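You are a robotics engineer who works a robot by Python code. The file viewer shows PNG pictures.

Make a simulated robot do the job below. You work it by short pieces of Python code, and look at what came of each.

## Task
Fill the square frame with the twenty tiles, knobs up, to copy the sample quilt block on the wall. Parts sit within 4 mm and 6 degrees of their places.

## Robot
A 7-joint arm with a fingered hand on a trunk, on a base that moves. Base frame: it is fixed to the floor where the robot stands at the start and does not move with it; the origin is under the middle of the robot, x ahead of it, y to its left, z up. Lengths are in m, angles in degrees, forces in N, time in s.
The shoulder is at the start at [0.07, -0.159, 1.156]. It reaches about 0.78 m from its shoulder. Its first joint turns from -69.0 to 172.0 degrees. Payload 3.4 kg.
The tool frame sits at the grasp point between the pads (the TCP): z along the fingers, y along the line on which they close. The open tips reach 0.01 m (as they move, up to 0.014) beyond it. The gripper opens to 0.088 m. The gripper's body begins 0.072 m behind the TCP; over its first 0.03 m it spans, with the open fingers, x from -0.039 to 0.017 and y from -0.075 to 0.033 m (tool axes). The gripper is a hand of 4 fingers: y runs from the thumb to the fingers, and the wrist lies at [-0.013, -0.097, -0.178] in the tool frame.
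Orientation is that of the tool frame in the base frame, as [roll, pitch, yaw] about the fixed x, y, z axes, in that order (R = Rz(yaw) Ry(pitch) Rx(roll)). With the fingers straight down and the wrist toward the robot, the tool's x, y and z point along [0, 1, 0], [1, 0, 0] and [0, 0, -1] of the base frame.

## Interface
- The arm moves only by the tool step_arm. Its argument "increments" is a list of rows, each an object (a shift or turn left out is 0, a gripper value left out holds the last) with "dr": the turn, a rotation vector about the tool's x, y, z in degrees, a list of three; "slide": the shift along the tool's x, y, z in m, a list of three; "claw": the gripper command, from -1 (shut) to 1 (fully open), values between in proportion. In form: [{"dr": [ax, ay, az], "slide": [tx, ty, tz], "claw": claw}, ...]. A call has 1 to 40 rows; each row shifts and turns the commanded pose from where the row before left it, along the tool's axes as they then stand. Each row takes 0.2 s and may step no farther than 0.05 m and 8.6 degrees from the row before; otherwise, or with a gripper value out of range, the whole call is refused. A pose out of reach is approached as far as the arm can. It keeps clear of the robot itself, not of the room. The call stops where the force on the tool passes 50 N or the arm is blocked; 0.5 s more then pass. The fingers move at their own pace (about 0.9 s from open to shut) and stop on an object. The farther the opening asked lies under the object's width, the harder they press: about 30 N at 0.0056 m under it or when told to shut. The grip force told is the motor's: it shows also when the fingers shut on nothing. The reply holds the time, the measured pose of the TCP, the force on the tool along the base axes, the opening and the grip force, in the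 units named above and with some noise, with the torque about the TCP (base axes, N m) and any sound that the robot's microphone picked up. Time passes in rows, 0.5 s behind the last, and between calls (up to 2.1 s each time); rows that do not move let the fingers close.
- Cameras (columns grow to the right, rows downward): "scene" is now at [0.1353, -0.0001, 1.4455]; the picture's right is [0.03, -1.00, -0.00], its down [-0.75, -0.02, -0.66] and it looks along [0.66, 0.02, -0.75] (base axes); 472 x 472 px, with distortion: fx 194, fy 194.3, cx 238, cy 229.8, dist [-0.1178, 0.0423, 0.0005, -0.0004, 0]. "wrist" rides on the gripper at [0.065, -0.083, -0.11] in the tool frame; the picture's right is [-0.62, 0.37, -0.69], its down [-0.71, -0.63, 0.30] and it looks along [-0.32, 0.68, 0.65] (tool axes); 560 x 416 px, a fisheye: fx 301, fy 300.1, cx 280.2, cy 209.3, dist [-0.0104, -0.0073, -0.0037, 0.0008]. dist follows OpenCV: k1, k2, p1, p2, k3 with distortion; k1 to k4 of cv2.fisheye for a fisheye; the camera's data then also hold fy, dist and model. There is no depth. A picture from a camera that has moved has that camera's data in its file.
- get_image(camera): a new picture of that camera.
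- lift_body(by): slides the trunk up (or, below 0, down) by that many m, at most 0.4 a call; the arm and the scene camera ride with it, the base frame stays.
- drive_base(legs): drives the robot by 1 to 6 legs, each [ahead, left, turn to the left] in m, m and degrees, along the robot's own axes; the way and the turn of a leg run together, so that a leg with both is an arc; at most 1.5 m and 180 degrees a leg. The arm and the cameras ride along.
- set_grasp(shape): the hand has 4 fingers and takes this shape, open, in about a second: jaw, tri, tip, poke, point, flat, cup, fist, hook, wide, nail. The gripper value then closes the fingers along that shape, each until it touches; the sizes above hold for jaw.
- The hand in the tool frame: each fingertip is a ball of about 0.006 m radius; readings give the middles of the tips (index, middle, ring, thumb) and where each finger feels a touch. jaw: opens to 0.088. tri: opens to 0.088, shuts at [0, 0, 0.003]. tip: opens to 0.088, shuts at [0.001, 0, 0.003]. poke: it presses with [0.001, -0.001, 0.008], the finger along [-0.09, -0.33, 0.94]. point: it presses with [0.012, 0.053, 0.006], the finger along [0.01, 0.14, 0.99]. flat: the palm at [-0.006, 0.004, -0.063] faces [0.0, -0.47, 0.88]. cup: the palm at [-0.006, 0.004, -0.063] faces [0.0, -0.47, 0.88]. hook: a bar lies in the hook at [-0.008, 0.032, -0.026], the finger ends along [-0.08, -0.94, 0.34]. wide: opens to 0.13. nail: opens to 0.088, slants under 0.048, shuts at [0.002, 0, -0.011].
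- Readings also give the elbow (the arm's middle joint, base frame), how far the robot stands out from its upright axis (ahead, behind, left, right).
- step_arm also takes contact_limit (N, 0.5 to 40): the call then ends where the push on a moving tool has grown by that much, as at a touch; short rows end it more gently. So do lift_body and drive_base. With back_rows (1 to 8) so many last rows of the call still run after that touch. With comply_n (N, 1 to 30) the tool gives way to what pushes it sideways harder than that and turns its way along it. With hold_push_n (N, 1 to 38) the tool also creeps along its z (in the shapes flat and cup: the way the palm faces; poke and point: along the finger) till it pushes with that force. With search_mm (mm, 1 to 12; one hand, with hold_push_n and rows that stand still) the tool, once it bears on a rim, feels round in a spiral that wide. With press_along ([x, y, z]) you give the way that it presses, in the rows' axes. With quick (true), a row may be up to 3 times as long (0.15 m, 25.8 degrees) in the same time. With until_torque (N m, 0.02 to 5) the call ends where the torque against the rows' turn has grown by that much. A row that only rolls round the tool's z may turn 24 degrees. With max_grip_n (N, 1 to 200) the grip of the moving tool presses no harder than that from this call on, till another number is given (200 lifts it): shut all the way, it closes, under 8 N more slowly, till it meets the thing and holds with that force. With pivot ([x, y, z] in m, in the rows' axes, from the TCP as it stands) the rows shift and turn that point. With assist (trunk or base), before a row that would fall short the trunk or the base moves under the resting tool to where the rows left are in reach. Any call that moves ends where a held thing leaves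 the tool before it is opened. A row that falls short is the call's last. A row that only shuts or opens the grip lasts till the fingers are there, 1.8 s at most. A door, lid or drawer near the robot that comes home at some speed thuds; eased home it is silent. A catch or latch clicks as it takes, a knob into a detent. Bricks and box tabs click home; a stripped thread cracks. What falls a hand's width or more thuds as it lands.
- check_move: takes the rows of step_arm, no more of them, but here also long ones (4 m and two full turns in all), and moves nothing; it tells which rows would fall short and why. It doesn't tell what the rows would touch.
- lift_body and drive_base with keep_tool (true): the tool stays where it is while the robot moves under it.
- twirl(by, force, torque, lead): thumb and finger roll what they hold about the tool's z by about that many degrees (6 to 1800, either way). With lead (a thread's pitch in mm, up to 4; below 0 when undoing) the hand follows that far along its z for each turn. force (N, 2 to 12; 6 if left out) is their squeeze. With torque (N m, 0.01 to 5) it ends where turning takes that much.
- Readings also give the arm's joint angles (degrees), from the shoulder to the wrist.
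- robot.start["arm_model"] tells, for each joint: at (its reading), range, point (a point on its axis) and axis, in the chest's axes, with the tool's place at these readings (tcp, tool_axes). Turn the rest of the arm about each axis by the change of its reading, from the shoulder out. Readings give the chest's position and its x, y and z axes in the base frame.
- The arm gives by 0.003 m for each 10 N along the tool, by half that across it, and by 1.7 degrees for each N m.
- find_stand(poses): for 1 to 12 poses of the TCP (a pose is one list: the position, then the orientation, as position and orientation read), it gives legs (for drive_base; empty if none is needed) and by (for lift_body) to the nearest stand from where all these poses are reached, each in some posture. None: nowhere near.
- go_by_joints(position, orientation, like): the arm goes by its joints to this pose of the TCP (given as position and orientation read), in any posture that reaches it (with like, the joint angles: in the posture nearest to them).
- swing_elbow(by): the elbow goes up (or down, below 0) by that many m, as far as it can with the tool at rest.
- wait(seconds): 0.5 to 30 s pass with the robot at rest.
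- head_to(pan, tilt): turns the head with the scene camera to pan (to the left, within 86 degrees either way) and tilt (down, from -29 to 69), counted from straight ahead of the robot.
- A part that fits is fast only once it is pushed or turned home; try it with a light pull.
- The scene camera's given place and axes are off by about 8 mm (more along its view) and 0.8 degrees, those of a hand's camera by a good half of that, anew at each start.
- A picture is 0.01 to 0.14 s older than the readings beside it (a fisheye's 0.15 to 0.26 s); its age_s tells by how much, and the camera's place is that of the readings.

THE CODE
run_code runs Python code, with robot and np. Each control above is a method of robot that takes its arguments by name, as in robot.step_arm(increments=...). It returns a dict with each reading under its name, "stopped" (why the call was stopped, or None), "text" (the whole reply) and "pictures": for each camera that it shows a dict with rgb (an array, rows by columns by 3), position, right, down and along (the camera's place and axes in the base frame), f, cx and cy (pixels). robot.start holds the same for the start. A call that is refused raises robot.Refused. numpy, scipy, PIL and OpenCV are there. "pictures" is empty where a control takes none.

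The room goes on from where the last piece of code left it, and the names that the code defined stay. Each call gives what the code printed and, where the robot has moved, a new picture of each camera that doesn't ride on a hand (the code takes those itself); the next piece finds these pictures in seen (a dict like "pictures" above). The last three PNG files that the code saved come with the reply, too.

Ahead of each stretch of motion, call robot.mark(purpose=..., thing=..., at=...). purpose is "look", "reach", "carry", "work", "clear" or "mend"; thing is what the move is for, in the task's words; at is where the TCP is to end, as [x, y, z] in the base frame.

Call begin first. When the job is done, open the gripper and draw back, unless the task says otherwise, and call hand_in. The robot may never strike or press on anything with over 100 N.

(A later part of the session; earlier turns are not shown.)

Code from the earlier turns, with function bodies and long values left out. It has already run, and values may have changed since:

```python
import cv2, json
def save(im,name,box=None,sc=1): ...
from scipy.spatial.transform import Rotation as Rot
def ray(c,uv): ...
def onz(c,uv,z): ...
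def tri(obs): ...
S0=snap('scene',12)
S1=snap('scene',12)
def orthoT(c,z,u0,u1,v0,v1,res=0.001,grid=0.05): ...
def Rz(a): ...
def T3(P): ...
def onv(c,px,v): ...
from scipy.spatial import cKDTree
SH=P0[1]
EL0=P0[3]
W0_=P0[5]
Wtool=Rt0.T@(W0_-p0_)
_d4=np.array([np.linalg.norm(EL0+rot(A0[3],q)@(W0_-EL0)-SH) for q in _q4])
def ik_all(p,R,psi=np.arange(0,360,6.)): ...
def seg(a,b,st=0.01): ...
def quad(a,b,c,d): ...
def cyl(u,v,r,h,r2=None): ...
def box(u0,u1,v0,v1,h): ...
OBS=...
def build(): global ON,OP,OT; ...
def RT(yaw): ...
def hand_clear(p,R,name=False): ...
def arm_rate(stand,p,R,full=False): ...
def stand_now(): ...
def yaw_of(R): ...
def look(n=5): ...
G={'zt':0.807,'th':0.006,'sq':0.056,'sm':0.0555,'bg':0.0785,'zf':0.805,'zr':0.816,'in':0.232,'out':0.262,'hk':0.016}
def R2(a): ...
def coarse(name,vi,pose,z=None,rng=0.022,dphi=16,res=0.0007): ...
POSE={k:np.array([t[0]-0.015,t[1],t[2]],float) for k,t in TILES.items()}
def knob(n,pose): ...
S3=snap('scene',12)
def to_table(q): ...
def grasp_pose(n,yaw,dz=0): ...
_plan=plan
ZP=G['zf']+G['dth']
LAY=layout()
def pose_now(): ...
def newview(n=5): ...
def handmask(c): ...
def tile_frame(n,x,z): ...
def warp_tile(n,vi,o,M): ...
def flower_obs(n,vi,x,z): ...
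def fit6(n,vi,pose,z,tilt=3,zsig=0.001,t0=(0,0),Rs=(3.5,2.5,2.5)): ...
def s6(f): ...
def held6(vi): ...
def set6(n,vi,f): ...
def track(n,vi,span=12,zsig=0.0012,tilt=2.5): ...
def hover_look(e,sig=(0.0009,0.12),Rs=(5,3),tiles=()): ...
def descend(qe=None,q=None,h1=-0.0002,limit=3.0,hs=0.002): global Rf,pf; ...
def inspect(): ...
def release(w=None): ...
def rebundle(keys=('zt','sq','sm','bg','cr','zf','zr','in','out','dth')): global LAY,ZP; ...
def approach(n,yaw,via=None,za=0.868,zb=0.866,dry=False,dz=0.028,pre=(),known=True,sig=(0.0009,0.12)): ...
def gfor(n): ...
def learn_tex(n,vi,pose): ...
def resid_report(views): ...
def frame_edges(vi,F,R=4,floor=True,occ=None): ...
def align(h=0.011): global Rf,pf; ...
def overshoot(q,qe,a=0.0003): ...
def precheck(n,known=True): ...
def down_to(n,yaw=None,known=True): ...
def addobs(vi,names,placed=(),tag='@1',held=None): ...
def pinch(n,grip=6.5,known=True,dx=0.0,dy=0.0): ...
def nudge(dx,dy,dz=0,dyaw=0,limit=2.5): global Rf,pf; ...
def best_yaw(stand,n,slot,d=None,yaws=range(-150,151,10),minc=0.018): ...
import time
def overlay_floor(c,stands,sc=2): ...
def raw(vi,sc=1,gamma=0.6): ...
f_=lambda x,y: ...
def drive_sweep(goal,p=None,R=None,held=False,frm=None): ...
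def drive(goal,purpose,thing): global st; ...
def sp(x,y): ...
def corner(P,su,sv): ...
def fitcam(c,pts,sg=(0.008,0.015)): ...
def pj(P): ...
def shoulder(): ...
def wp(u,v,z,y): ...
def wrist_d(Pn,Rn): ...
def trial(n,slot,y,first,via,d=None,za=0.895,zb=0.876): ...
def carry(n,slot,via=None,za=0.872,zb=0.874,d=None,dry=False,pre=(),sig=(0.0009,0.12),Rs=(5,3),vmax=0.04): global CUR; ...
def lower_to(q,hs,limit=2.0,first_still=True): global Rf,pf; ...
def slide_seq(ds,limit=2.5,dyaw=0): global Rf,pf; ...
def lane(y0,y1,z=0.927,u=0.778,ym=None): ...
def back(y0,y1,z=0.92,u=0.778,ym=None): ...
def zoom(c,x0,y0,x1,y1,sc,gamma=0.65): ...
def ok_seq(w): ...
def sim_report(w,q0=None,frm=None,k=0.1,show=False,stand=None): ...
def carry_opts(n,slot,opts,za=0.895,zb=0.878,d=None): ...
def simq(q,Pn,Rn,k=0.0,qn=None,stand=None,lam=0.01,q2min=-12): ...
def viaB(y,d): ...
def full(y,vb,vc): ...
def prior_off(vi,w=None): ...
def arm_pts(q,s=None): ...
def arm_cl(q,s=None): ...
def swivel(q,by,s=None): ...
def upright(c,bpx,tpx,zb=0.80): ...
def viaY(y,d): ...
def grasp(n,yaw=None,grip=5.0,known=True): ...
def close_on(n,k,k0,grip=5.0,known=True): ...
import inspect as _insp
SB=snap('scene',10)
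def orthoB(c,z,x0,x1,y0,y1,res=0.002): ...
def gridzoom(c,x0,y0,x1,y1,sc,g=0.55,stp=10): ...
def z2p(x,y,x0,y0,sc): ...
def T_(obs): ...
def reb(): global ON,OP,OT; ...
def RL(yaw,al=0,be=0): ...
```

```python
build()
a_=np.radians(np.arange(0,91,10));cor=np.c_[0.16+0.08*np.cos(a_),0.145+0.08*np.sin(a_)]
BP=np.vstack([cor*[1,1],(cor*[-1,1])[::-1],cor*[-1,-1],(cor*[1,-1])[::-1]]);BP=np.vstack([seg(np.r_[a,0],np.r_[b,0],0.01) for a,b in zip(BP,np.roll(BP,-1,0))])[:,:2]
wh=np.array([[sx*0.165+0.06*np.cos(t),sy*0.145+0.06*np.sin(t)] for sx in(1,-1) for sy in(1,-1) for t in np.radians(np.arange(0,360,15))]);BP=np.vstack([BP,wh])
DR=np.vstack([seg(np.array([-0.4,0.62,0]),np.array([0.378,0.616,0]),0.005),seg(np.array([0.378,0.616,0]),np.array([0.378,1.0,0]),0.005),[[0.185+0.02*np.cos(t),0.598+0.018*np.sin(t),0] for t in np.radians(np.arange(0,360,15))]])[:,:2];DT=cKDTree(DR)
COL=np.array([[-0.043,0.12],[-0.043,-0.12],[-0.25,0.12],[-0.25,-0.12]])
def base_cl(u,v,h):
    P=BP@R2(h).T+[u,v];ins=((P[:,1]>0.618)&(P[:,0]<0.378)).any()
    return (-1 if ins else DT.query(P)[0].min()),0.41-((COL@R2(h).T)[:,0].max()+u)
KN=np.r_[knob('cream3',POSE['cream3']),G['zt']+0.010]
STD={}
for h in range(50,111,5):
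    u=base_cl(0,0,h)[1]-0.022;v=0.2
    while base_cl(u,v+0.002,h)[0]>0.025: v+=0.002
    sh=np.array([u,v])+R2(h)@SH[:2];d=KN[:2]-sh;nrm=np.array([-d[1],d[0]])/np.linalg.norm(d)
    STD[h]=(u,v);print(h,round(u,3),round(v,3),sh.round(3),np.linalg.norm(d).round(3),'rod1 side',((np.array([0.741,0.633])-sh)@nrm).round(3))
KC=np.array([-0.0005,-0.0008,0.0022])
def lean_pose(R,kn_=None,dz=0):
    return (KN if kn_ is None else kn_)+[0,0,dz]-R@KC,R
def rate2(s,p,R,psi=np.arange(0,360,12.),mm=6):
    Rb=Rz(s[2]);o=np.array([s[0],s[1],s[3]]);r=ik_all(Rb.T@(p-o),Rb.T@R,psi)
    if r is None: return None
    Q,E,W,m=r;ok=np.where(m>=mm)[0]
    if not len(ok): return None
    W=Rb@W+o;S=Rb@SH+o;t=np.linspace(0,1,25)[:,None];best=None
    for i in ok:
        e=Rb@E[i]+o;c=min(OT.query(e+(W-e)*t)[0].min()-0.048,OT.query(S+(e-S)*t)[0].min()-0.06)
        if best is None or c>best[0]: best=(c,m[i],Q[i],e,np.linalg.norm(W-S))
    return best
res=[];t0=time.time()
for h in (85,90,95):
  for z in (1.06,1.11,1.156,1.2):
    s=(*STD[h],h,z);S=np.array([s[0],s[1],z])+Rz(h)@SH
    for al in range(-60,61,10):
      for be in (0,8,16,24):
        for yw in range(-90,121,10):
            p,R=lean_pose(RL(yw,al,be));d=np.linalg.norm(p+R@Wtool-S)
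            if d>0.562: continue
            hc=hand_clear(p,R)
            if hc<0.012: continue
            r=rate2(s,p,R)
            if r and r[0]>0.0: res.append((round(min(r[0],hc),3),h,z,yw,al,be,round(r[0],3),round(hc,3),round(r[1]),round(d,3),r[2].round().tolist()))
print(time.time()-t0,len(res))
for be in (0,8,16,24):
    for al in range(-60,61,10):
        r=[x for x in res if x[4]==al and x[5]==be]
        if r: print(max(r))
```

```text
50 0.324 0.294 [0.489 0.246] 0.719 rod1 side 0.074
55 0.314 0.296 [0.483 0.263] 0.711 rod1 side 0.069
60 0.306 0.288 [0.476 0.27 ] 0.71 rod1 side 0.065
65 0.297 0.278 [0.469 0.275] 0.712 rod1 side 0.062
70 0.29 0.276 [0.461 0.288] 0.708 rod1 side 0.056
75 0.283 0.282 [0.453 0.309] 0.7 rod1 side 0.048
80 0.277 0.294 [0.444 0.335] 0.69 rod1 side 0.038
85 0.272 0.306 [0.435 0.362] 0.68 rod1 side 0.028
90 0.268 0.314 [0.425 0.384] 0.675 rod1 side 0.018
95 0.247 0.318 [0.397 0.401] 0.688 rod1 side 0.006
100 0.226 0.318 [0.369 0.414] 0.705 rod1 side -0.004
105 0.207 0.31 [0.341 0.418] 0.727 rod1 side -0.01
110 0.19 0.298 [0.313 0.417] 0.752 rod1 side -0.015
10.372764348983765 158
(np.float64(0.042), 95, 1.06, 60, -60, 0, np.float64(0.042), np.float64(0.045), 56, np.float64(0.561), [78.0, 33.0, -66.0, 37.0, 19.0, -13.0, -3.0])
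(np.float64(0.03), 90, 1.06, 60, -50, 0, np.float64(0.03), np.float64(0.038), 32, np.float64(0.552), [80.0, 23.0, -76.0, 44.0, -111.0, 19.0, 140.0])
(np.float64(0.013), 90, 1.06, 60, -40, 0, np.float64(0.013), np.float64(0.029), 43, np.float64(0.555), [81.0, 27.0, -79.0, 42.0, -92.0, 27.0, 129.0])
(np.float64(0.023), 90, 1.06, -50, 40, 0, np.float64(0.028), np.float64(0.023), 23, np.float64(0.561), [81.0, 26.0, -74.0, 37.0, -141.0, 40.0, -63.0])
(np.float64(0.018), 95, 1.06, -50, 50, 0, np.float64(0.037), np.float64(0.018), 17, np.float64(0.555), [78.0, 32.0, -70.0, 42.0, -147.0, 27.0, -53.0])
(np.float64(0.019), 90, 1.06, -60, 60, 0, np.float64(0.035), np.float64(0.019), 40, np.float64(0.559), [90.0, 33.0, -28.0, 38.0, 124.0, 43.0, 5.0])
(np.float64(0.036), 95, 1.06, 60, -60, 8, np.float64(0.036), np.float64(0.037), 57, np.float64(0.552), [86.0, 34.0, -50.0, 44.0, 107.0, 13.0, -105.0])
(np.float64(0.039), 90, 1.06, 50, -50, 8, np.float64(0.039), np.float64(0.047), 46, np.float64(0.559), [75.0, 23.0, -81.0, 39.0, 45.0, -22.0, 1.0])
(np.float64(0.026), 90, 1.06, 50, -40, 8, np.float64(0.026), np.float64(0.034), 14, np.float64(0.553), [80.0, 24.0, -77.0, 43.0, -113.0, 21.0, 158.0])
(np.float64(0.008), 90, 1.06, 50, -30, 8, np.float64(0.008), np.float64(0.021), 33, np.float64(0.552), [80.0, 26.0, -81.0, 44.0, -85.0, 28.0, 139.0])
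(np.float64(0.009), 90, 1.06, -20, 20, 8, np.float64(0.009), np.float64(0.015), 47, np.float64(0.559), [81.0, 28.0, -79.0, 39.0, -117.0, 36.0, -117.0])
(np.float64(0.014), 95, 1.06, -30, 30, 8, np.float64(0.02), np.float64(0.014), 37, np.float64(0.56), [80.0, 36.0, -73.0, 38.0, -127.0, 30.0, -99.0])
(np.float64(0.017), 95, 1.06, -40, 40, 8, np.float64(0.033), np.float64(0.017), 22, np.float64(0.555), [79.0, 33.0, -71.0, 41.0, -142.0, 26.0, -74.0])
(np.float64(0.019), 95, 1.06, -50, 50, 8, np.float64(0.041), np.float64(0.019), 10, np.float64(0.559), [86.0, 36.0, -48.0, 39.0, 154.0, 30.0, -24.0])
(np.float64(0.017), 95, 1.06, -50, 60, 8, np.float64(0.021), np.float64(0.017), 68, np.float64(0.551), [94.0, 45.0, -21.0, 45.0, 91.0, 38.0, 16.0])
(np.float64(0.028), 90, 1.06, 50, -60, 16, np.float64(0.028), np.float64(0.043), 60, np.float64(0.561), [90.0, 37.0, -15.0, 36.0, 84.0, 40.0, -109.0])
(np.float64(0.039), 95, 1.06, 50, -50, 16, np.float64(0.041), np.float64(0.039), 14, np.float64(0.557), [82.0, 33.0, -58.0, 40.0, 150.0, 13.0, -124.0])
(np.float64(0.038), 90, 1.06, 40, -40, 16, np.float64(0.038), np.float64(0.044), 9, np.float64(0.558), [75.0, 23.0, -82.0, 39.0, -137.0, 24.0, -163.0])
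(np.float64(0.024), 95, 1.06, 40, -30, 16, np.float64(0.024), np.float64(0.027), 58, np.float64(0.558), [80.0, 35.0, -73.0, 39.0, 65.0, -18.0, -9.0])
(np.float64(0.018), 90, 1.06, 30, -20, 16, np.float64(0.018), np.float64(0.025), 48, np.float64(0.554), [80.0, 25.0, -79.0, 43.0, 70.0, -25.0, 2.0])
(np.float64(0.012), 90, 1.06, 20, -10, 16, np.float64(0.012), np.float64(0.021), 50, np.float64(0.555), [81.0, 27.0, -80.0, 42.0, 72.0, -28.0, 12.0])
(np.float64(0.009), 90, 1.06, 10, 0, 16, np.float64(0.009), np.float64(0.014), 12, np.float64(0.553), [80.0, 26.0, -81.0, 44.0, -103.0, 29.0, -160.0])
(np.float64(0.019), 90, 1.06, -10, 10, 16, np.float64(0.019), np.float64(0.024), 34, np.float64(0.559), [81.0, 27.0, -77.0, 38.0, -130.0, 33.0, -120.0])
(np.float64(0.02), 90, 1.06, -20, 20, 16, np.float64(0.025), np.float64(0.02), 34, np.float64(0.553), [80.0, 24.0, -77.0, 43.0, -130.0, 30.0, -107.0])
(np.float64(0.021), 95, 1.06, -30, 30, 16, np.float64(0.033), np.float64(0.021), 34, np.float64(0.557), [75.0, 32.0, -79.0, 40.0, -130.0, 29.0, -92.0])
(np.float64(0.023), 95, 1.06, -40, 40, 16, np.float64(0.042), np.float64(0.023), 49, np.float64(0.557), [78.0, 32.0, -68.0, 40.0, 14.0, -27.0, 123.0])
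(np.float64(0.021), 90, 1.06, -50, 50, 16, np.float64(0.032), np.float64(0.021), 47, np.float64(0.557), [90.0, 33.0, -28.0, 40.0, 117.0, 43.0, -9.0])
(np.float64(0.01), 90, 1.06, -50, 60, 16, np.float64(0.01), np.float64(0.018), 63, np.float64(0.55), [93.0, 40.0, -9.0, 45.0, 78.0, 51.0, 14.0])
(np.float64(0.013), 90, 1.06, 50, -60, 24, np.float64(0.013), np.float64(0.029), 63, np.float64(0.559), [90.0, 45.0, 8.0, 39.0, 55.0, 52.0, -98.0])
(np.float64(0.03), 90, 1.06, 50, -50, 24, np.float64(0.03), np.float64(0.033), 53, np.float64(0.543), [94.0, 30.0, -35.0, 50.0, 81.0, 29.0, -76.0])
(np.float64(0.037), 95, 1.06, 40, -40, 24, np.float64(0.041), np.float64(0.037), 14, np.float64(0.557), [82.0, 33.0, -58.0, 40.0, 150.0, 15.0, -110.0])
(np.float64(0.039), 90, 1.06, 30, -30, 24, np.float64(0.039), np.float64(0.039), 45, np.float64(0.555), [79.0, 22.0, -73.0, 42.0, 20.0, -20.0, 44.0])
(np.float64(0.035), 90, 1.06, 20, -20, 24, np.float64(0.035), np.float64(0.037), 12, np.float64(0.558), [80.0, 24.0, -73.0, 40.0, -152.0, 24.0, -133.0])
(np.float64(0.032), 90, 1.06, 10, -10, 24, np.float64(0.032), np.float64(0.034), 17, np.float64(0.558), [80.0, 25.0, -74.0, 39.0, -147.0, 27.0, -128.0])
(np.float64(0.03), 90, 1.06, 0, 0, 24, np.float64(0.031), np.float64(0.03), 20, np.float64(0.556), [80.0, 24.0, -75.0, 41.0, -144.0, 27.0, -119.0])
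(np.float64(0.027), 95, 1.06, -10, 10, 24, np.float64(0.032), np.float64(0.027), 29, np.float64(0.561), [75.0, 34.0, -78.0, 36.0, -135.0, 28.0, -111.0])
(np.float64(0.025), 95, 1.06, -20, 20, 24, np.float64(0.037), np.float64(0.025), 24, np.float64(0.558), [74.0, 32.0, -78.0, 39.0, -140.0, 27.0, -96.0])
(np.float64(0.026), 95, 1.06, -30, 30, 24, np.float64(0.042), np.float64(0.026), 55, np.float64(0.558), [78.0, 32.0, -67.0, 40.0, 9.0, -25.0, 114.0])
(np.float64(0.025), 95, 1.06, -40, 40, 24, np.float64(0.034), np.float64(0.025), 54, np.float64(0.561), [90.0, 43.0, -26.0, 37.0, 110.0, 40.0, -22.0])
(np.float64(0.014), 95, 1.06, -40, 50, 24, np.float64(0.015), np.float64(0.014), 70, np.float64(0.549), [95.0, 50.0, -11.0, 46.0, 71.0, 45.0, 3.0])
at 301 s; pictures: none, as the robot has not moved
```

```python
res=[];t0=time.time()
for (u,v,h) in [(0.275,0.325,90),(0.28,0.34,90)]:
  for z in (1.0,1.03,1.06,1.09):
    s=(u,v,h,z);S=np.array([s[0],s[1],z])+Rz(h)@SH
    for al in (-50,-45,-40,-35,-30,-20,20,25,30,35,40,45,50):
      for be in (0,8):
        for yw in range(-70,81,5):
            p,R=lean_pose(RL(yw,al,be));d=np.linalg.norm(p+R@Wtool-S)
            if d>0.562 or d<0.535: continue
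            hc=hand_clear(p,R)
            if hc<0.012: continue
            r=rate2(s,p,R)
            if r and r[0]>0.0: res.append((round(float(min(r[0],hc+0.008)),3),v,z,yw,al,be,round(float(r[0]),3),round(float(hc),3),str(hand_clear(p,R,True)[1:]),round(r[1]),round(float(d),3),r[2].round().tolist()))
print(time.time()-t0,len(res))
for v in (0.325,0.34):
  for be in (0,8):
    for al in (-50,-45,-40,-35,-30,-20,20,25,30,35,40,45,50):
        r=[x for x in res if x[4]==al and x[5]==be and x[1]==v]
        if r: print(max(r))
```

```text
33.5257294178009 594
(0.051, 0.325, 1.0, 50, -50, 0, 0.051, 0.051, "(np.str_('wall'), 9)", 7, 0.549, [91.0, 22.0, -72.0, 46.0, -144.0, 26.0, 165.0])
(0.045, 0.325, 1.0, 50, -45, 0, 0.045, 0.047, "(np.str_('wall'), 9)", 21, 0.549, [86.0, 22.0, -84.0, 46.0, -115.0, 32.0, 151.0])
(0.036, 0.325, 1.0, 50, -40, 0, 0.036, 0.044, "(np.str_('boardL'), 17)", 26, 0.55, [87.0, 23.0, -86.0, 45.0, -106.0, 35.0, 146.0])
(0.027, 0.325, 1.0, 45, -35, 0, 0.027, 0.038, "(np.str_('wall'), 9)", 16, 0.558, [88.0, 27.0, -85.0, 39.0, -111.0, 40.0, 156.0])
(0.017, 0.325, 1.0, 45, -30, 0, 0.017, 0.034, "(np.str_('wall'), 9)", 19, 0.559, [88.0, 29.0, -87.0, 39.0, -103.0, 42.0, 153.0])
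(0.013, 0.325, 1.0, -30, 20, 0, 0.013, 0.022, "(np.str_('boardL'), 17)", 50, 0.56, [88.0, 30.0, -88.0, 38.0, -114.0, 52.0, -112.0])
(0.023, 0.325, 1.0, -40, 25, 0, 0.023, 0.028, "(np.str_('boardL'), 17)", 43, 0.559, [88.0, 28.0, -86.0, 38.0, -121.0, 52.0, -97.0])
(0.032, 0.325, 1.0, -45, 30, 0, 0.032, 0.029, "(np.str_('boardL'), 17)", 41, 0.554, [87.0, 25.0, -86.0, 42.0, -123.0, 50.0, -89.0])
(0.035, 0.325, 1.0, -55, 35, 0, 0.04, 0.027, "(np.str_('boardL'), 16)", 27, 0.56, [88.0, 26.0, -81.0, 38.0, -137.0, 53.0, -69.0])
(0.034, 0.325, 1.0, -60, 40, 0, 0.047, 0.026, "(np.str_('boardL'), 16)", 20, 0.56, [87.0, 25.0, -79.0, 38.0, -144.0, 52.0, -58.0])
(0.032, 0.325, 1.06, -60, 45, 0, 0.047, 0.024, "(np.str_('boardL'), 16)", 25, 0.561, [76.0, 24.0, -81.0, 37.0, -139.0, 47.0, -49.0])
(0.033, 0.325, 1.03, -65, 50, 0, 0.055, 0.025, "(np.str_('boardL'), 16)", 23, 0.56, [87.0, 25.0, -63.0, 38.0, 6.0, -47.0, 149.0])
(0.055, 0.325, 1.03, 45, -50, 8, 0.055, 0.051, "(np.str_('wall'), 9)", 45, 0.551, [87.0, 22.0, -67.0, 45.0, 10.0, -23.0, 17.0])
(0.053, 0.325, 1.0, 40, -45, 8, 0.053, 0.045, "(np.str_('wall'), 9)", 46, 0.554, [91.0, 23.0, -70.0, 43.0, 21.0, -29.0, 10.0])
(0.048, 0.325, 1.0, 40, -40, 8, 0.048, 0.043, "(np.str_('wall'), 9)", 44, 0.55, [86.0, 21.0, -83.0, 45.0, 54.0, -31.0, -7.0])
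(0.042, 0.325, 1.0, 35, -35, 8, 0.042, 0.038, "(np.str_('wall'), 9)", 47, 0.556, [88.0, 24.0, -82.0, 41.0, 52.0, -36.0, -0.0])
(0.035, 0.325, 1.0, 35, -30, 8, 0.035, 0.035, "(np.str_('wall'), 9)", 47, 0.553, [87.0, 24.0, -85.0, 43.0, 66.0, -36.0, -8.0])
(0.022, 0.325, 1.0, 30, -20, 8, 0.022, 0.029, "(np.str_('wall'), 9)", 49, 0.553, [87.0, 26.0, -88.0, 43.0, 78.0, -41.0, -9.0])
(0.032, 0.325, 1.0, -30, 20, 8, 0.032, 0.03, "(np.str_('boardL'), 17)", 41, 0.553, [87.0, 25.0, -86.0, 43.0, -123.0, 47.0, -108.0])
(0.038, 0.325, 1.0, -35, 25, 8, 0.038, 0.03, "(np.str_('boardL'), 17)", 41, 0.549, [86.0, 23.0, -86.0, 46.0, -123.0, 44.0, -101.0])
(0.039, 0.325, 1.03, -45, 30, 8, 0.042, 0.031, "(np.str_('boardL'), 16)", 22, 0.558, [85.0, 25.0, -78.0, 39.0, -142.0, 46.0, -77.0])
(0.037, 0.325, 1.03, -50, 35, 8, 0.048, 0.029, "(np.str_('boardL'), 16)", 31, 0.557, [80.0, 23.0, -86.0, 40.0, -133.0, 48.0, -71.0])
(0.035, 0.325, 1.03, -55, 40, 8, 0.053, 0.027, "(np.str_('boardL'), 16)", 9, 0.559, [84.0, 23.0, -74.0, 39.0, -155.0, 46.0, -55.0])
(0.036, 0.325, 1.0, -60, 45, 8, 0.054, 0.028, "(np.str_('boardL'), 16)", 29, 0.557, [94.0, 25.0, -56.0, 40.0, -9.0, -48.0, 143.0])
(0.033, 0.325, 1.03, -60, 50, 8, 0.049, 0.025, "(np.str_('boardL'), 16)", 17, 0.555, [94.0, 27.0, -43.0, 42.0, 147.0, 45.0, -19.0])
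(0.059, 0.34, 1.03, 50, -50, 0, 0.061, 0.051, "(np.str_('wall'), 9)", 19, 0.539, [82.0, 18.0, -81.0, 52.0, -119.0, 25.0, 153.0])
(0.055, 0.34, 1.0, 50, -45, 0, 0.056, 0.047, "(np.str_('wall'), 9)", 27, 0.535, [90.0, 19.0, -79.0, 54.0, -116.0, 27.0, 145.0])
(0.049, 0.34, 1.03, 45, -40, 0, 0.049, 0.041, "(np.str_('wall'), 9)", 17, 0.547, [84.0, 22.0, -83.0, 47.0, -112.0, 34.0, 155.0])
(0.042, 0.34, 1.0, 45, -35, 0, 0.042, 0.038, "(np.str_('wall'), 9)", 25, 0.544, [86.0, 23.0, -89.0, 49.0, -99.0, 40.0, 147.0])
(0.034, 0.34, 1.0, 40, -30, 0, 0.034, 0.032, "(np.str_('wall'), 9)", 16, 0.552, [87.0, 26.0, -89.0, 44.0, -103.0, 44.0, 156.0])
(0.017, 0.34, 1.0, 35, -20, 0, 0.017, 0.025, "(np.str_('wall'), 9)", 11, 0.556, [88.0, 30.0, -91.0, 41.0, -95.0, 49.0, 161.0])
(0.03, 0.34, 1.0, -35, 20, 0, 0.03, 0.028, "(np.str_('boardL'), 17)", 50, 0.552, [87.0, 27.0, -90.0, 44.0, -112.0, 54.0, -110.0])
(0.039, 0.34, 1.0, -45, 25, 0, 0.039, 0.034, "(np.str_('boardL'), 16)", 43, 0.553, [88.0, 25.0, -87.0, 43.0, -121.0, 54.0, -94.0])
(0.039, 0.34, 1.03, -55, 30, 0, 0.043, 0.031, "(np.str_('boardL'), 16)", 29, 0.56, [86.0, 27.0, -80.0, 37.0, -135.0, 54.0, -73.0])
(0.037, 0.34, 1.03, -60, 35, 0, 0.051, 0.029, "(np.str_('boardL'), 16)", 37, 0.559, [81.0, 25.0, -88.0, 38.0, -127.0, 56.0, -66.0])
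(0.037, 0.34, 1.03, -65, 40, 0, 0.056, 0.029, "(np.str_('boardL'), 16)", 16, 0.561, [85.0, 25.0, -76.0, 37.0, -148.0, 54.0, -51.0])
(0.039, 0.34, 1.0, -70, 45, 0, 0.059, 0.031, "(np.str_('boardL'), 16)", 31, 0.561, [91.0, 25.0, -67.0, 37.0, 13.0, -56.0, 141.0])
(0.037, 0.34, 1.03, -70, 50, 0, 0.063, 0.029, "(np.str_('boardL'), 16)", 15, 0.559, [91.0, 26.0, -53.0, 39.0, -8.0, -51.0, 157.0])
(0.059, 0.34, 1.09, 45, -50, 8, 0.059, 0.051, "(np.str_('wall'), 9)", 43, 0.551, [77.0, 20.0, -70.0, 45.0, 19.0, -20.0, 20.0])
(0.057, 0.34, 1.06, 45, -45, 8, 0.058, 0.049, "(np.str_('wall'), 9)", 41, 0.539, [79.0, 18.0, -78.0, 52.0, 55.0, -20.0, -10.0])
(0.051, 0.34, 1.06, 45, -40, 8, 0.051, 0.043, "(np.str_('boardL'), 17)", 17, 0.536, [79.0, 18.0, -80.0, 54.0, -105.0, 22.0, 155.0])
(0.048, 0.34, 1.03, 40, -35, 8, 0.05, 0.04, "(np.str_('wall'), 9)", 14, 0.536, [82.0, 19.0, -85.0, 54.0, -103.0, 30.0, 158.0])
(0.043, 0.34, 1.06, 35, -30, 8, 0.043, 0.035, "(np.str_('wall'), 9)", 45, 0.546, [81.0, 22.0, -81.0, 48.0, 70.0, -30.0, -10.0])
(0.036, 0.34, 1.03, 25, -20, 8, 0.036, 0.028, "(np.str_('wall'), 9)", 47, 0.548, [84.0, 24.0, -86.0, 47.0, 75.0, -39.0, -2.0])
(0.046, 0.34, 1.0, -40, 20, 8, 0.046, 0.04, "(np.str_('boardL'), 16)", 31, 0.557, [88.0, 25.0, -84.0, 40.0, -133.0, 53.0, -95.0])
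(0.044, 0.34, 1.06, -45, 25, 8, 0.045, 0.036, "(np.str_('boardL'), 16)", 35, 0.561, [78.0, 26.0, -85.0, 37.0, -129.0, 51.0, -82.0])
(0.041, 0.34, 1.06, -50, 30, 8, 0.051, 0.033, "(np.str_('boardL'), 16)", 31, 0.56, [77.0, 24.0, -84.0, 38.0, -133.0, 50.0, -73.0])
(0.039, 0.34, 1.06, -55, 35, 8, 0.056, 0.031, "(np.str_('boardL'), 16)", 25, 0.56, [77.0, 23.0, -82.0, 38.0, -139.0, 50.0, -62.0])
(0.039, 0.34, 1.03, -60, 40, 8, 0.064, 0.031, "(np.str_('boardL'), 16)", 39, 0.557, [88.0, 24.0, -65.0, 40.0, 10.0, -49.0, 133.0])
(0.04, 0.34, 1.03, -65, 45, 8, 0.062, 0.032, "(np.str_('boardL'), 16)", 23, 0.561, [90.0, 27.0, -52.0, 37.0, -12.0, -53.0, 149.0])
(0.037, 0.34, 1.06, -65, 50, 8, 0.057, 0.029, "(np.str_('boardL'), 16)", 19, 0.561, [89.0, 30.0, -37.0, 36.0, 145.0, 51.0, -15.0])
at 301 s; pictures: none, as the robot has not moved
```

```python
RA=RL(-48,32,3);KP=np.r_[knob('cream3',to_table(LAY['cream_B'])),ZP+0.010];print(KP)
def allq(s,p,R,psi=np.arange(0,360,10.),mm=5):
    Rb=Rz(s[2]);o=np.array([s[0],s[1],s[3]]);r=ik_all(Rb.T@(p-o),Rb.T@R,psi)
    if r is None: return []
    Q,E,W,m=r;W=Rb@W+o;S=Rb@SH+o;t=np.linspace(0,1,25)[:,None];out=[]
    for i in np.where(m>=mm)[0]:
        e=Rb@E[i]+o;out.append((Q[i],e,min(OT.query(e+(W-e)*t)[0].min()-0.048,OT.query(S+(e-S)*t)[0].min()-0.06),m[i],np.linalg.norm(W-S)))
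    return out
sD=(0.275,0.33,90,1.02)
for q_,e,c,m,d in allq(sD,*lean_pose(RA)):
    if q_[5]<0: print(q_.round(),e.round(2),round(c,3),round(m),round(d,3))
for s in [(0.36,0.27,18,1.156),(0.33,0.27,30,1.156),(0.25,0.25,20,1.156),(0.15,0.15,10,1.156),(0.2,0.25,0,1.156)]:
    print(s,np.round(base_cl(*s[:3]),3))
    for q_,e,c,m,d in allq(s,*lean_pose(RA,KP),psi=np.arange(0,360,20.)):
        if q_[5]<0: print('   ',q_.round(),e.round(2),round(c,3),round(m),round(d,3))
```

```text
[ 0.4842 -0.1463  0.8321]
[ 95.  26. -63.  43.  19. -42. 110.] [0.58 0.64 1.03] 0.039 49 0.553
[ 98.  28. -56.  43.   6. -41. 115.] [0.58 0.63 1.04] 0.036 51 0.553
[102.  31. -48.  43.  -8. -41. 121.] [0.59 0.63 1.05] 0.031 51 0.553
[105.  33. -41.  43. -21. -42. 126.] [0.6  0.62 1.06] 0.025 46 0.553
[107.  36. -33.  43. -34. -44. 131.] [0.61 0.61 1.06] 0.018 41 0.553
[110.  39. -25.  43. -46. -46. 134.] [0.62 0.6  1.07] 0.01 38 0.553
[111.  43. -17.  43. -57. -49. 137.] [0.63 0.59 1.07] 0.002 35 0.553
[113.  47.  -8.  43. -68. -52. 140.] [0.64 0.58 1.07] -0.006 32 0.553
[113.  50.   1.  43. -78. -55. 141.] [0.65 0.58 1.06] -0.014 31 0.553
[112.  54.  10.  43. -88. -59. 141.] [0.66 0.57 1.06] -0.022 31 0.553
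[111.  58.  21.  43. -97. -63. 141.] [0.66 0.56 1.05] -0.029 31 0.553
[ 107.   61.   33.   43. -106.  -66.  141.] [0.67 0.55 1.04] -0.034 31 0.553
[ 102.   64.   47.   43. -115.  -70.  139.] [0.67 0.54 1.03] -0.038 33 0.553
[  95.   66.   63.   43. -123.  -73.  137.] [0.68 0.54 1.02] -0.041 35 0.553
[  86.   67.   80.   43. -132.  -76.  135.] [0.68 0.53 1.01] -0.043 32 0.553
[  76.   67.   99.   43. -141.  -78.  132.] [0.68 0.53 0.99] -0.045 23 0.553
[  67.   66.  116.   43. -150.  -80.  129.] [0.68 0.53 0.98] -0.044 14 0.553
[  60.   64.  132.   43. -158.  -82.  126.] [0.67 0.53 0.97] -0.043 6 0.553
[  57.   33. -140.   43.  122.  -72.   97.] [0.6  0.6  0.92] -0.011 7 0.553
[  60.   31. -132.   43.  113.  -69.   96.] [0.59 0.61 0.92] -0.011 15 0.553
[  63.   28. -125.   43.  105.  -66.   94.] [0.59 0.62 0.93] -0.006 22 0.553
[  67.   26. -117.   43.   96.  -62.   94.] [0.58 0.62 0.94] 0.003 30 0.553
[  71.   25. -109.   43.   86.  -59.   94.] [0.57 0.63 0.95] 0.014 38 0.553
[  75.   24. -102.   43.   77.  -55.   94.] [0.57 0.64 0.96] 0.026 45 0.553
[ 79.  23. -94.  43.  66. -52.  96.] [0.57 0.64 0.97] 0.04 46 0.553
[ 83.  23. -86.  43.  56. -48.  98.] [0.57 0.64 0.99] 0.043 46 0.553
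[ 87.  24. -79.  43.  44. -46. 101.] [0.57 0.64 1.  ] 0.043 47 0.553
[ 91.  25. -71.  43.  32. -43. 105.] [0.57 0.64 1.01] 0.042 48 0.553
(0.36, 0.27, 18, 1.156) [0.099 0.054]
    [ -26.  -15.  -68.  113. -102.  -88.  -22.] [0.33 0.15 0.91] 0.155 8 0.364
    [ -11.   -7.  -55.  113. -114. -103.  -27.] [0.4  0.13 0.88] 0.1 12 0.364
    [  -5.   99.   49.  113.  108.  -96. -129.] [ 0.55 -0.13  1.18] 0.271 19 0.364
    [  32.  113.   24.  113.   96.  -80. -133.] [ 0.48 -0.13  1.23] 0.271 31 0.364
    [  45.  129.   23.  113.   85.  -63. -133.] [ 0.41 -0.11  1.26] 0.271 18 0.364
(0.33, 0.27, 30, 1.156) [0.062 0.057]
    [ -16.   -9.  -49.  108. -111.  -98.  -25.] [0.38 0.14 0.89] 0.119 14 0.383
    [  56.   99.  -16.  108.  112.  -99. -122.] [ 0.56 -0.1   1.16] 0.266 16 0.383
    [  49.  115.    2.  108.  100.  -83. -127.] [ 0.5  -0.1   1.21] 0.266 32 0.383
    [  52.  132.   11.  108.   88.  -67. -128.] [ 0.44 -0.1   1.25] 0.266 15 0.383
(0.25, 0.25, 20, 1.156) [0.095 0.159]
    [  97.   63.  -55.  123.  130. -101. -117.] [ 0.56 -0.08  1.15] 0.279 14 0.325
    [ 138.   69.  -84.  123.  119.  -87. -127.] [ 0.51 -0.11  1.21] 0.305 21 0.325
    [ -55.  -13. -106.  123. -100.  -50.    1.] [0.15 0.08 0.99] 0.302 10 0.325
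    [ -37.  -16.  -92.  123. -108.  -66.   -4.] [0.2  0.12 0.93] 0.271 7 0.325
    [ -18.  -14.  -78.  123. -116.  -82.  -11.] [0.27 0.13 0.89] 0.213 9 0.325
    [  -1.   -9.  -66.  123. -126.  -97.  -19.] [0.35 0.14 0.88] 0.14 14 0.325
    [  15.   -0.  -55.  123. -140. -110.  -32.] [0.43 0.12 0.88] 0.088 5 0.325
    [ -42.  111.   96.  123.  119.  -87. -127.] [ 0.51 -0.11  1.21] 0.305 21 0.325
    [   5.  114.   62.  123.  110.  -71. -134.] [ 0.44 -0.13  1.25] 0.306 21 0.325
    [  34.  125.   45.  123.  102.  -55. -140.] [ 0.36 -0.13  1.27] 0.306 21 0.325
    [  52.  138.   41.  123.   95.  -38. -143.] [ 0.28 -0.12  1.26] 0.306 9 0.325
(0.15, 0.15, 10, 1.156) [0.192 0.282]
(0.2, 0.25, 0, 1.156) [0.105 0.253]
    [ 89.  14. -49. 128. 151. -98. -99.] [0.54 0.   1.13] 0.284 13 0.304
    [ 103.   26.  -46.  128.  141.  -88. -113.] [ 0.51 -0.05  1.19] 0.307 16 0.304
    [ 119.   39.  -46.  128.  133.  -76. -126.] [ 0.46 -0.1   1.24] 0.307 16 0.304
    [ 138.   51.  -52.  128.  128.  -63. -138.] [ 0.39 -0.14  1.26] 0.307 16 0.304
    [ -59.   23. -134.  128. -127.  -37.   39.] [ 0.07 -0.03  1.01] 0.307 7 0.304
    [ -45.   10. -130.  128. -126.  -51.   24.] [0.09 0.02 0.95] 0.307 16 0.304
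    [ -30.   -0. -123.  128. -128.  -65.   12.] [0.14 0.07 0.91] 0.307 16 0.304
    [ -14.   -9. -113.  128. -134.  -78.   -1.] [0.21 0.11 0.88] 0.272 14 0.304
    [   4.  -14. -101.  128. -142.  -90.  -14.] [0.29 0.14 0.88] 0.189 9 0.304
    [  23.  -16.  -88.  128. -153.  -99.  -29.] [0.38 0.14 0.9 ] 0.121 7 0.304
    [ -42.  129.  128.  128.  128.  -63. -138.] [ 0.39 -0.14  1.26] 0.307 16 0.304
    [ -13.  119.  113.  128.  126.  -49. -151.] [ 0.31 -0.16  1.26] 0.307 16 0.304
    [  26.  116.   85.  128.  128.  -34. -167.] [ 0.22 -0.17  1.24] 0.307 5 0.304
    [ 63. 122.  61. 128. 142. -22. 166.] [ 0.15 -0.16  1.2 ] 0.307 6 0.304
at 301 s; pictures: none, as the robot has not moved
```

```python
jobs=[('green4','green_BL',None),('green4','green_BL',54),('blue4','blue_B',None),('red2','red_L',None),('black2','black_L',None),('yellow1','yellow_B',None)]
t0=time.time()
for s in [(0.37,0.25,15,1.156),(0.37,0.28,15,1.156),(0.385,0.28,10,1.156),(0.385,0.30,10,1.13),(0.35,0.24,28,1.156),(0.33,0.20,40,1.156),(0.37,0.26,15,1.19)]:
    print(s,np.round(base_cl(*s[:3]),3),(np.array(s[:2])+R2(s[2])@SH[:2]).round(3))
    for n,slot,d in jobs:
        r=best_yaw(s,n,slot,d,range(-150,151,10));print('   ',n,d,[x[1] for x in r],max(r) if r else None)
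    print('    cream',[(q_.round().tolist(),round(m)) for q_,e,c,m,d in allq(s,*lean_pose(RA,KP),psi=np.arange(0,360,10.),mm=18) if q_[5]>0 and e[2]>1.1])
print(time.time()-t0)
```

```text
(0.37, 0.25, 15, 1.156) [0.126 0.05 ] [0.478 0.116]
    green4 None [] None
    green4 54 [] None
    blue4 None [0, 100, 110] (0.092, 100, 0.37, 0.35, 0.018)
    red2 None [40, 50, 60, 70, 80] (0.057, 60, 0.51, 0.31, 0.033)
    black2 None [-40, -30, -20, -10, 0, 10, 20, 30, 40, 50, 60, 70, 80, 90, 100] (0.084, 100, 0.38, 0.36, 0.021)
    yellow1 None [-60, -50] (0.064, -50, 0.51, 0.32, 0.021)
    cream [([-16.0, 99.0, 61.0, 118.0, -74.0, 96.0, 45.0], 19), ([15.0, 105.0, 36.0, 118.0, -79.0, 88.0, 43.0], 26), ([29.0, 113.0, 28.0, 118.0, -84.0, 79.0, 42.0], 26), ([37.0, 121.0, 25.0, 118.0, -90.0, 71.0, 42.0], 26), ([44.0, 129.0, 25.0, 118.0, -95.0, 63.0, 42.0], 18)]
(0.37, 0.28, 15, 1.156) [0.098 0.05 ] [0.478 0.146]
    green4 None [] None
    green4 54 [] None
    blue4 None [0, 100, 110] (0.105, 110, 0.37, 0.37, 0.02)
    red2 None [40, 50, 60, 70] (0.071, 60, 0.53, 0.33, 0.033)
    black2 None [-60, -50, -40, -30, -20, -10, 0, 10, 20, 30, 40, 50, 60, 70, 80, 90, 100] (0.086, 70, 0.35, 0.4, 0.04)
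    yellow1 None [-60, -50] (0.085, -50, 0.52, 0.34, 0.021)
    cream [([-13.0, 100.0, 58.0, 112.0, -74.0, 94.0, 51.0], 21), ([15.0, 106.0, 36.0, 112.0, -80.0, 86.0, 49.0], 29), ([29.0, 113.0, 28.0, 112.0, -85.0, 78.0, 48.0], 32), ([38.0, 120.0, 26.0, 112.0, -91.0, 70.0, 48.0], 27), ([44.0, 128.0, 26.0, 112.0, -97.0, 62.0, 48.0], 19)]
(0.385, 0.28, 10, 1.156) [0.105 0.047] [0.481 0.137]
    green4 None [] None
    green4 54 [] None
    blue4 None [0, 100, 110] (0.105, 110, 0.37, 0.37, 0.02)
    red2 None [40, 50, 60, 70, 80] (0.071, 60, 0.52, 0.33, 0.033)
    black2 None [-60, -50, -40, -30, -20, -10, 0, 10, 20, 30, 40, 50, 60, 70, 80, 90, 100] (0.086, 70, 0.34, 0.39, 0.04)
    yellow1 None [-60, -50] (0.079, -50, 0.52, 0.33, 0.021)
    cream [([-25.0, 102.0, 72.0, 113.0, -76.0, 93.0, 49.0], 22), ([5.0, 107.0, 48.0, 113.0, -81.0, 85.0, 47.0], 30), ([22.0, 113.0, 37.0, 113.0, -87.0, 76.0, 46.0], 31), ([33.0, 120.0, 32.0, 113.0, -93.0, 68.0, 46.0], 27), ([41.0, 127.0, 31.0, 113.0, -99.0, 60.0, 47.0], 20)]
(0.385, 0.3, 10, 1.13) [0.085 0.047] [0.481 0.157]
    green4 None [] None
    green4 54 [] None
    blue4 None [0, 100, 110] (0.095, 110, 0.35, 0.37, 0.02)
    red2 None [40, 50, 60, 70, 80] (0.071, 60, 0.52, 0.33, 0.033)
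    black2 None [-60, -50, -40, -30, -20, -10, 0, 10, 20, 30, 40, 50, 60, 70, 80, 90, 100] (0.084, 100, 0.38, 0.38, 0.021)
    yellow1 None [-60, -50] (0.086, -50, 0.52, 0.34, 0.021)
    cream [([152.0, 74.0, -108.0, 112.0, -77.0, 94.0, 54.0], 18), ([-28.0, 106.0, 72.0, 112.0, -77.0, 94.0, 54.0], 21), ([-3.0, 110.0, 54.0, 112.0, -83.0, 86.0, 52.0], 29), ([13.0, 115.0, 43.0, 112.0, -88.0, 78.0, 52.0], 32), ([25.0, 122.0, 39.0, 112.0, -94.0, 70.0, 52.0], 25), ([34.0, 128.0, 37.0, 112.0, -101.0, 62.0, 53.0], 19)]
(0.35, 0.24, 28, 1.156) [0.099 0.042] [0.485 0.134]
    green4 None [] None
    green4 54 [] None
    blue4 None [0, 100, 110] (0.101, 110, 0.37, 0.36, 0.02)
    red2 None [40, 50, 60, 70, 80] (0.07, 60, 0.51, 0.32, 0.033)
    black2 None [-50, -40, -30, -20, -10, 0, 10, 20, 30, 40, 50, 60, 70, 80, 90, 100] (0.084, 100, 0.38, 0.37, 0.021)
    yellow1 None [-60, -50] (0.077, -50, 0.51, 0.33, 0.021)
    cream [([51.0, 107.0, -6.0, 113.0, -76.0, 93.0, 48.0], 22), ([50.0, 115.0, 0.0, 113.0, -82.0, 85.0, 46.0], 30), ([51.0, 124.0, 5.0, 113.0, -87.0, 77.0, 46.0], 23)]
(0.33, 0.2, 40, 1.156) [0.122 0.036] [0.484 0.124]
    green4 None [] None
    green4 54 [-40] (0.034, -40, 0.55, 0.28, 0.021)
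    blue4 None [0, 100, 110] (0.097, 100, 0.36, 0.36, 0.018)
    red2 None [40, 50, 60, 70, 80] (0.063, 60, 0.51, 0.31, 0.033)
    black2 None [-50, -40, -30, -20, -10, 0, 10, 20, 30, 40, 50, 60, 70, 80, 90, 100] (0.084, 100, 0.38, 0.37, 0.021)
    yellow1 None [-60, -50] (0.07, -50, 0.51, 0.32, 0.021)
    cream [([64.0, 120.0, -19.0, 115.0, -78.0, 91.0, 46.0], 24), ([60.0, 128.0, -11.0, 115.0, -83.0, 83.0, 44.0], 19)]
(0.37, 0.26, 15, 1.19) [0.117 0.05 ] [0.478 0.126]
    green4 None [] None
    green4 54 [] None
    blue4 None [0, 100, 110] (0.113, 100, 0.38, 0.37, 0.018)
    red2 None [40, 50, 60, 70] (0.071, 60, 0.53, 0.33, 0.033)
    black2 None [-60, -50, -40, -30, -20, -10, 0, 10, 20, 30, 40, 50, 60, 70, 80, 90, 100] (0.087, 60, 0.34, 0.4, 0.042)
    yellow1 None [-60, -50] (0.084, -50, 0.53, 0.34, 0.021)
    cream [([12.0, 96.0, 38.0, 111.0, -72.0, 92.0, 46.0], 23), ([36.0, 103.0, 19.0, 111.0, -78.0, 84.0, 44.0], 31), ([45.0, 111.0, 16.0, 111.0, -84.0, 76.0, 42.0], 33), ([51.0, 119.0, 17.0, 111.0, -89.0, 68.0, 42.0], 28), ([55.0, 127.0, 18.0, 111.0, -95.0, 60.0, 42.0], 20)]
10.885339975357056
at 301 s; pictures: none, as the robot has not moved
```

```python
n='green4';kg=np.r_[knob(n,POSE[n]),G['zt']+0.010];kb=np.r_[to_table(LAY['green_BL'])[:2],ZP+0.010]
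print([(y,float(hand_clear(*grasp_pose(n,y),True)[0]),str(hand_clear(*grasp_pose(n,y),True)[1]),hand_clear(*grasp_pose(n,y),True)[2]) for y in range(-90,91,10)])
def opts(s,n,kg,kb,ds,als=(0,),bes=(0,),yaws=range(-90,91,5),minc=0.015):
    out=[]
    for al in als:
      for be in bes:
        for y in yaws:
            g=lean_pose(RL(y,al,be),kg);hc=hand_clear(*g)
            if hc<minc: continue
            a=arm_rate(s,*g,True)
            if not a or a[5]>0.558: continue
            for d in ds:
                e=lean_pose(RL(y+d,al,be),kb);b=arm_rate(s,*e,True)
                if not b or b[5]>0.558 or b[5]<0.275: continue
                out.append((al,be,y,d,round(float(hc),3),round(float(a[0]),3),round(float(b[0]),3),round(float(a[5]),3),round(float(b[5]),3)))
    return out
s=stand_now();print(np.round(s,3))
for r in opts(s,n,kg,kb,(-36,54,144,-126),als=(-20,-10,0,10,20),bes=(0,8),yaws=range(-90,91,10)): print(r)
print('S2')
for r in opts((0.37,0.26,15,1.156),n,kg,kb,(-36,54,144,-126),als=(-10,0,10),bes=(0,8),yaws=range(-90,91,10)): print(r)
```

```text
[(-90, -0.021, 'wall', 20), (-80, -0.006, 'wall', 20), (-70, 0.011, 'wall', 20), (-60, 0.029, 'wall', 20), (-50, 0.026, 'wall', 3), (-40, 0.021, 'wall', 3), (-30, 0.017, 'wall', 3), (-20, 0.014, 'wall', 3), (-10, 0.013, 'wall', 3), (0, 0.013, 'wall', 9), (10, 0.01, 'wall', 9), (20, 0.004, 'boardR', 18), (30, -0.009, 'boardR', 18), (40, -0.019, 'boardR', 18), (50, -0.029, 'boardR', 19), (60, -0.041, 'boardR', 19), (70, -0.042, 'boardR', 19), (80, -0.028, 'boardR', 19), (90, -0.03, 'boardR', 20)]
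[ 0.301 -0.481 49.42   1.156]
(-20, 0, 30, 54, 0.015, 0.054, 0.018, 0.502, 0.409)
(-20, 0, 30, 144, 0.015, 0.054, 0.095, 0.502, 0.451)
(-20, 0, 40, 54, 0.019, 0.039, 0.035, 0.495, 0.4)
(-20, 0, 40, 144, 0.019, 0.039, 0.086, 0.495, 0.468)
(-20, 8, -10, 144, 0.016, 0.099, 0.107, 0.549, 0.393)
(-20, 8, 0, 144, 0.019, 0.101, 0.101, 0.529, 0.405)
(-20, 8, 10, 144, 0.02, 0.086, 0.106, 0.512, 0.422)
(-20, 8, 20, 54, 0.02, 0.07, 0.012, 0.497, 0.408)
(-20, 8, 20, 144, 0.02, 0.07, 0.107, 0.497, 0.44)
(-20, 8, 30, 54, 0.021, 0.054, 0.031, 0.486, 0.395)
(-20, 8, 30, 144, 0.021, 0.054, 0.1, 0.486, 0.46)
(-20, 8, 40, 54, 0.019, 0.037, 0.048, 0.479, 0.385)
(-20, 8, 40, 144, 0.019, 0.037, 0.09, 0.479, 0.481)
(-10, 8, -20, 144, 0.018, 0.106, 0.093, 0.542, 0.4)
(-10, 8, -10, 144, 0.018, 0.092, 0.099, 0.524, 0.413)
(-10, 8, 0, 144, 0.02, 0.077, 0.104, 0.509, 0.429)
(-10, 8, 10, 54, 0.018, 0.061, 0.016, 0.496, 0.405)
(-10, 8, 10, 144, 0.018, 0.061, 0.095, 0.496, 0.447)
(-10, 8, 20, 54, 0.017, 0.045, 0.034, 0.487, 0.394)
(-10, 8, 20, 144, 0.017, 0.045, 0.097, 0.487, 0.467)
(0, 0, -40, 144, 0.021, 0.094, 0.082, 0.552, 0.41)
(0, 0, -40, -126, 0.021, 0.094, 0.041, 0.552, 0.537)
(0, 0, -30, 54, 0.017, 0.083, 0.001, 0.538, 0.447)
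(0, 0, -30, 144, 0.017, 0.083, 0.089, 0.538, 0.419)
(0, 0, -30, -126, 0.017, 0.083, 0.028, 0.538, 0.55)
(0, 8, -40, 144, 0.026, 0.108, 0.096, 0.552, 0.395)
(0, 8, -40, -126, 0.026, 0.108, 0.039, 0.552, 0.552)
(0, 8, -30, 144, 0.022, 0.099, 0.102, 0.533, 0.406)
(0, 8, -20, 144, 0.02, 0.084, 0.107, 0.517, 0.421)
(0, 8, -10, 54, 0.02, 0.069, 0.012, 0.503, 0.413)
(0, 8, -10, 144, 0.02, 0.069, 0.1, 0.503, 0.438)
(0, 8, 0, 54, 0.02, 0.053, 0.019, 0.492, 0.4)
(0, 8, 0, 144, 0.02, 0.053, 0.091, 0.492, 0.457)
(0, 8, 10, 54, 0.016, 0.037, 0.036, 0.485, 0.39)
(0, 8, 10, 144, 0.016, 0.037, 0.092, 0.485, 0.476)
(10, 0, -60, 144, 0.039, 0.102, 0.084, 0.556, 0.402)
(10, 0, -60, -126, 0.039, 0.102, 0.042, 0.556, 0.538)
(10, 0, -50, 144, 0.032, 0.092, 0.091, 0.54, 0.412)
(10, 0, -50, -126, 0.032, 0.092, 0.034, 0.54, 0.553)
(10, 0, -40, 144, 0.025, 0.079, 0.097, 0.525, 0.424)
(10, 0, -30, 54, 0.02, 0.065, 0.013, 0.512, 0.421)
(10, 0, -30, 144, 0.02, 0.065, 0.09, 0.512, 0.438)
(10, 0, -20, 54, 0.017, 0.051, 0.019, 0.502, 0.409)
(10, 0, -20, 144, 0.017, 0.051, 0.093, 0.502, 0.454)
(10, 8, -50, 144, 0.036, 0.104, 0.105, 0.544, 0.397)
(10, 8, -40, 144, 0.03, 0.096, 0.111, 0.525, 0.41)
(10, 8, -30, 144, 0.026, 0.081, 0.104, 0.508, 0.427)
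(10, 8, -20, 54, 0.023, 0.065, 0.014, 0.495, 0.405)
(10, 8, -20, 144, 0.023, 0.065, 0.107, 0.495, 0.446)
(10, 8, -10, 54, 0.021, 0.049, 0.033, 0.485, 0.392)
(10, 8, -10, 144, 0.021, 0.049, 0.097, 0.485, 0.466)
(20, 0, -70, 144, 0.045, 0.108, 0.095, 0.549, 0.397)
(20, 0, -70, -126, 0.045, 0.108, 0.036, 0.549, 0.554)
(20, 0, -60, 144, 0.041, 0.097, 0.101, 0.531, 0.409)
(20, 0, -50, 144, 0.038, 0.082, 0.106, 0.515, 0.424)
(20, 0, -40, 54, 0.03, 0.067, 0.014, 0.501, 0.411)
(20, 0, -40, 144, 0.03, 0.067, 0.099, 0.501, 0.441)
(20, 0, -30, 54, 0.022, 0.051, 0.032, 0.491, 0.398)
(20, 0, -30, 144, 0.022, 0.051, 0.101, 0.491, 0.46)
(20, 8, -60, 144, 0.048, 0.092, 0.115, 0.539, 0.395)
(20, 8, -50, 144, 0.041, 0.099, 0.109, 0.519, 0.411)
(20, 8, -40, 54, 0.035, 0.082, 0.004, 0.501, 0.415)
(20, 8, -40, 144, 0.035, 0.082, 0.113, 0.501, 0.429)
(20, 8, -30, 54, 0.03, 0.065, 0.013, 0.487, 0.399)
(20, 8, -30, 144, 0.03, 0.065, 0.104, 0.487, 0.45)
(20, 8, -20, 54, 0.015, 0.048, 0.031, 0.477, 0.386)
(20, 8, -20, 144, 0.015, 0.048, 0.104, 0.477, 0.472)
S2
(-10, 8, -60, 144, 0.019, 0.069, 0.087, 0.557, 0.344)
(-10, 8, -60, -126, 0.019, 0.069, 0.052, 0.557, 0.3)
(-10, 8, -50, 144, 0.024, 0.088, 0.09, 0.546, 0.347)
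(-10, 8, -50, -126, 0.024, 0.088, 0.042, 0.546, 0.287)
(-10, 8, -40, 54, 0.021, 0.102, 0.033, 0.54, 0.276)
(-10, 8, -40, 144, 0.021, 0.102, 0.09, 0.54, 0.348)
(-10, 8, -30, 54, 0.019, 0.103, 0.044, 0.537, 0.29)
(-10, 8, -30, 144, 0.019, 0.103, 0.089, 0.537, 0.347)
(-10, 8, -20, 54, 0.018, 0.106, 0.054, 0.539, 0.303)
(-10, 8, -20, 144, 0.018, 0.106, 0.086, 0.539, 0.344)
(-10, 8, -10, 54, 0.018, 0.092, 0.063, 0.545, 0.315)
(-10, 8, -10, 144, 0.018, 0.092, 0.082, 0.545, 0.338)
(-10, 8, 0, 54, 0.02, 0.077, 0.071, 0.555, 0.325)
(-10, 8, 0, 144, 0.02, 0.077, 0.077, 0.555, 0.331)
(0, 0, -50, 144, 0.026, 0.097, 0.066, 0.557, 0.318)
(0, 0, -40, 54, 0.021, 0.094, 0.033, 0.557, 0.276)
(0, 0, -40, 144, 0.021, 0.094, 0.064, 0.557, 0.316)
(0, 8, -70, 144, 0.016, 0.079, 0.088, 0.552, 0.345)
(0, 8, -70, -126, 0.016, 0.079, 0.046, 0.552, 0.293)
(0, 8, -60, 144, 0.035, 0.097, 0.089, 0.543, 0.347)
(0, 8, -60, -126, 0.035, 0.097, 0.036, 0.543, 0.28)
(0, 8, -50, 54, 0.03, 0.103, 0.038, 0.539, 0.283)
(0, 8, -50, 144, 0.03, 0.103, 0.089, 0.539, 0.347)
(0, 8, -40, 54, 0.026, 0.106, 0.048, 0.538, 0.296)
(0, 8, -40, 144, 0.026, 0.106, 0.087, 0.538, 0.344)
(0, 8, -30, 54, 0.022, 0.099, 0.058, 0.542, 0.308)
(0, 8, -30, 144, 0.022, 0.099, 0.084, 0.542, 0.34)
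(0, 8, -20, 54, 0.02, 0.084, 0.066, 0.55, 0.319)
(0, 8, -20, 144, 0.02, 0.084, 0.079, 0.55, 0.334)
(10, 0, -70, 144, 0.03, 0.1, 0.074, 0.55, 0.328)
(10, 0, -60, 54, 0.039, 0.103, 0.036, 0.55, 0.28)
(10, 0, -60, 144, 0.039, 0.103, 0.073, 0.55, 0.327)
(10, 0, -50, 54, 0.032, 0.092, 0.045, 0.552, 0.291)
(10, 0, -50, 144, 0.032, 0.092, 0.07, 0.552, 0.323)
(10, 8, -80, 144, 0.017, 0.089, 0.095, 0.544, 0.354)
(10, 8, -80, -126, 0.017, 0.089, 0.047, 0.544, 0.294)
(10, 8, -70, 54, 0.036, 0.097, 0.036, 0.537, 0.28)
(10, 8, -70, 144, 0.036, 0.097, 0.096, 0.537, 0.355)
(10, 8, -70, -126, 0.036, 0.097, 0.036, 0.537, 0.279)
(10, 8, -60, 54, 0.042, 0.098, 0.047, 0.534, 0.294)
(10, 8, -60, 144, 0.042, 0.098, 0.095, 0.534, 0.354)
(10, 8, -50, 54, 0.036, 0.102, 0.057, 0.535, 0.308)
(10, 8, -50, 144, 0.036, 0.102, 0.092, 0.535, 0.351)
(10, 8, -40, 54, 0.03, 0.096, 0.067, 0.541, 0.32)
(10, 8, -40, 144, 0.03, 0.096, 0.088, 0.541, 0.346)
(10, 8, -30, 54, 0.026, 0.081, 0.075, 0.551, 0.33)
(10, 8, -30, 144, 0.026, 0.081, 0.082, 0.551, 0.339)
at 301 s; pictures: none, as the robot has not moved
```

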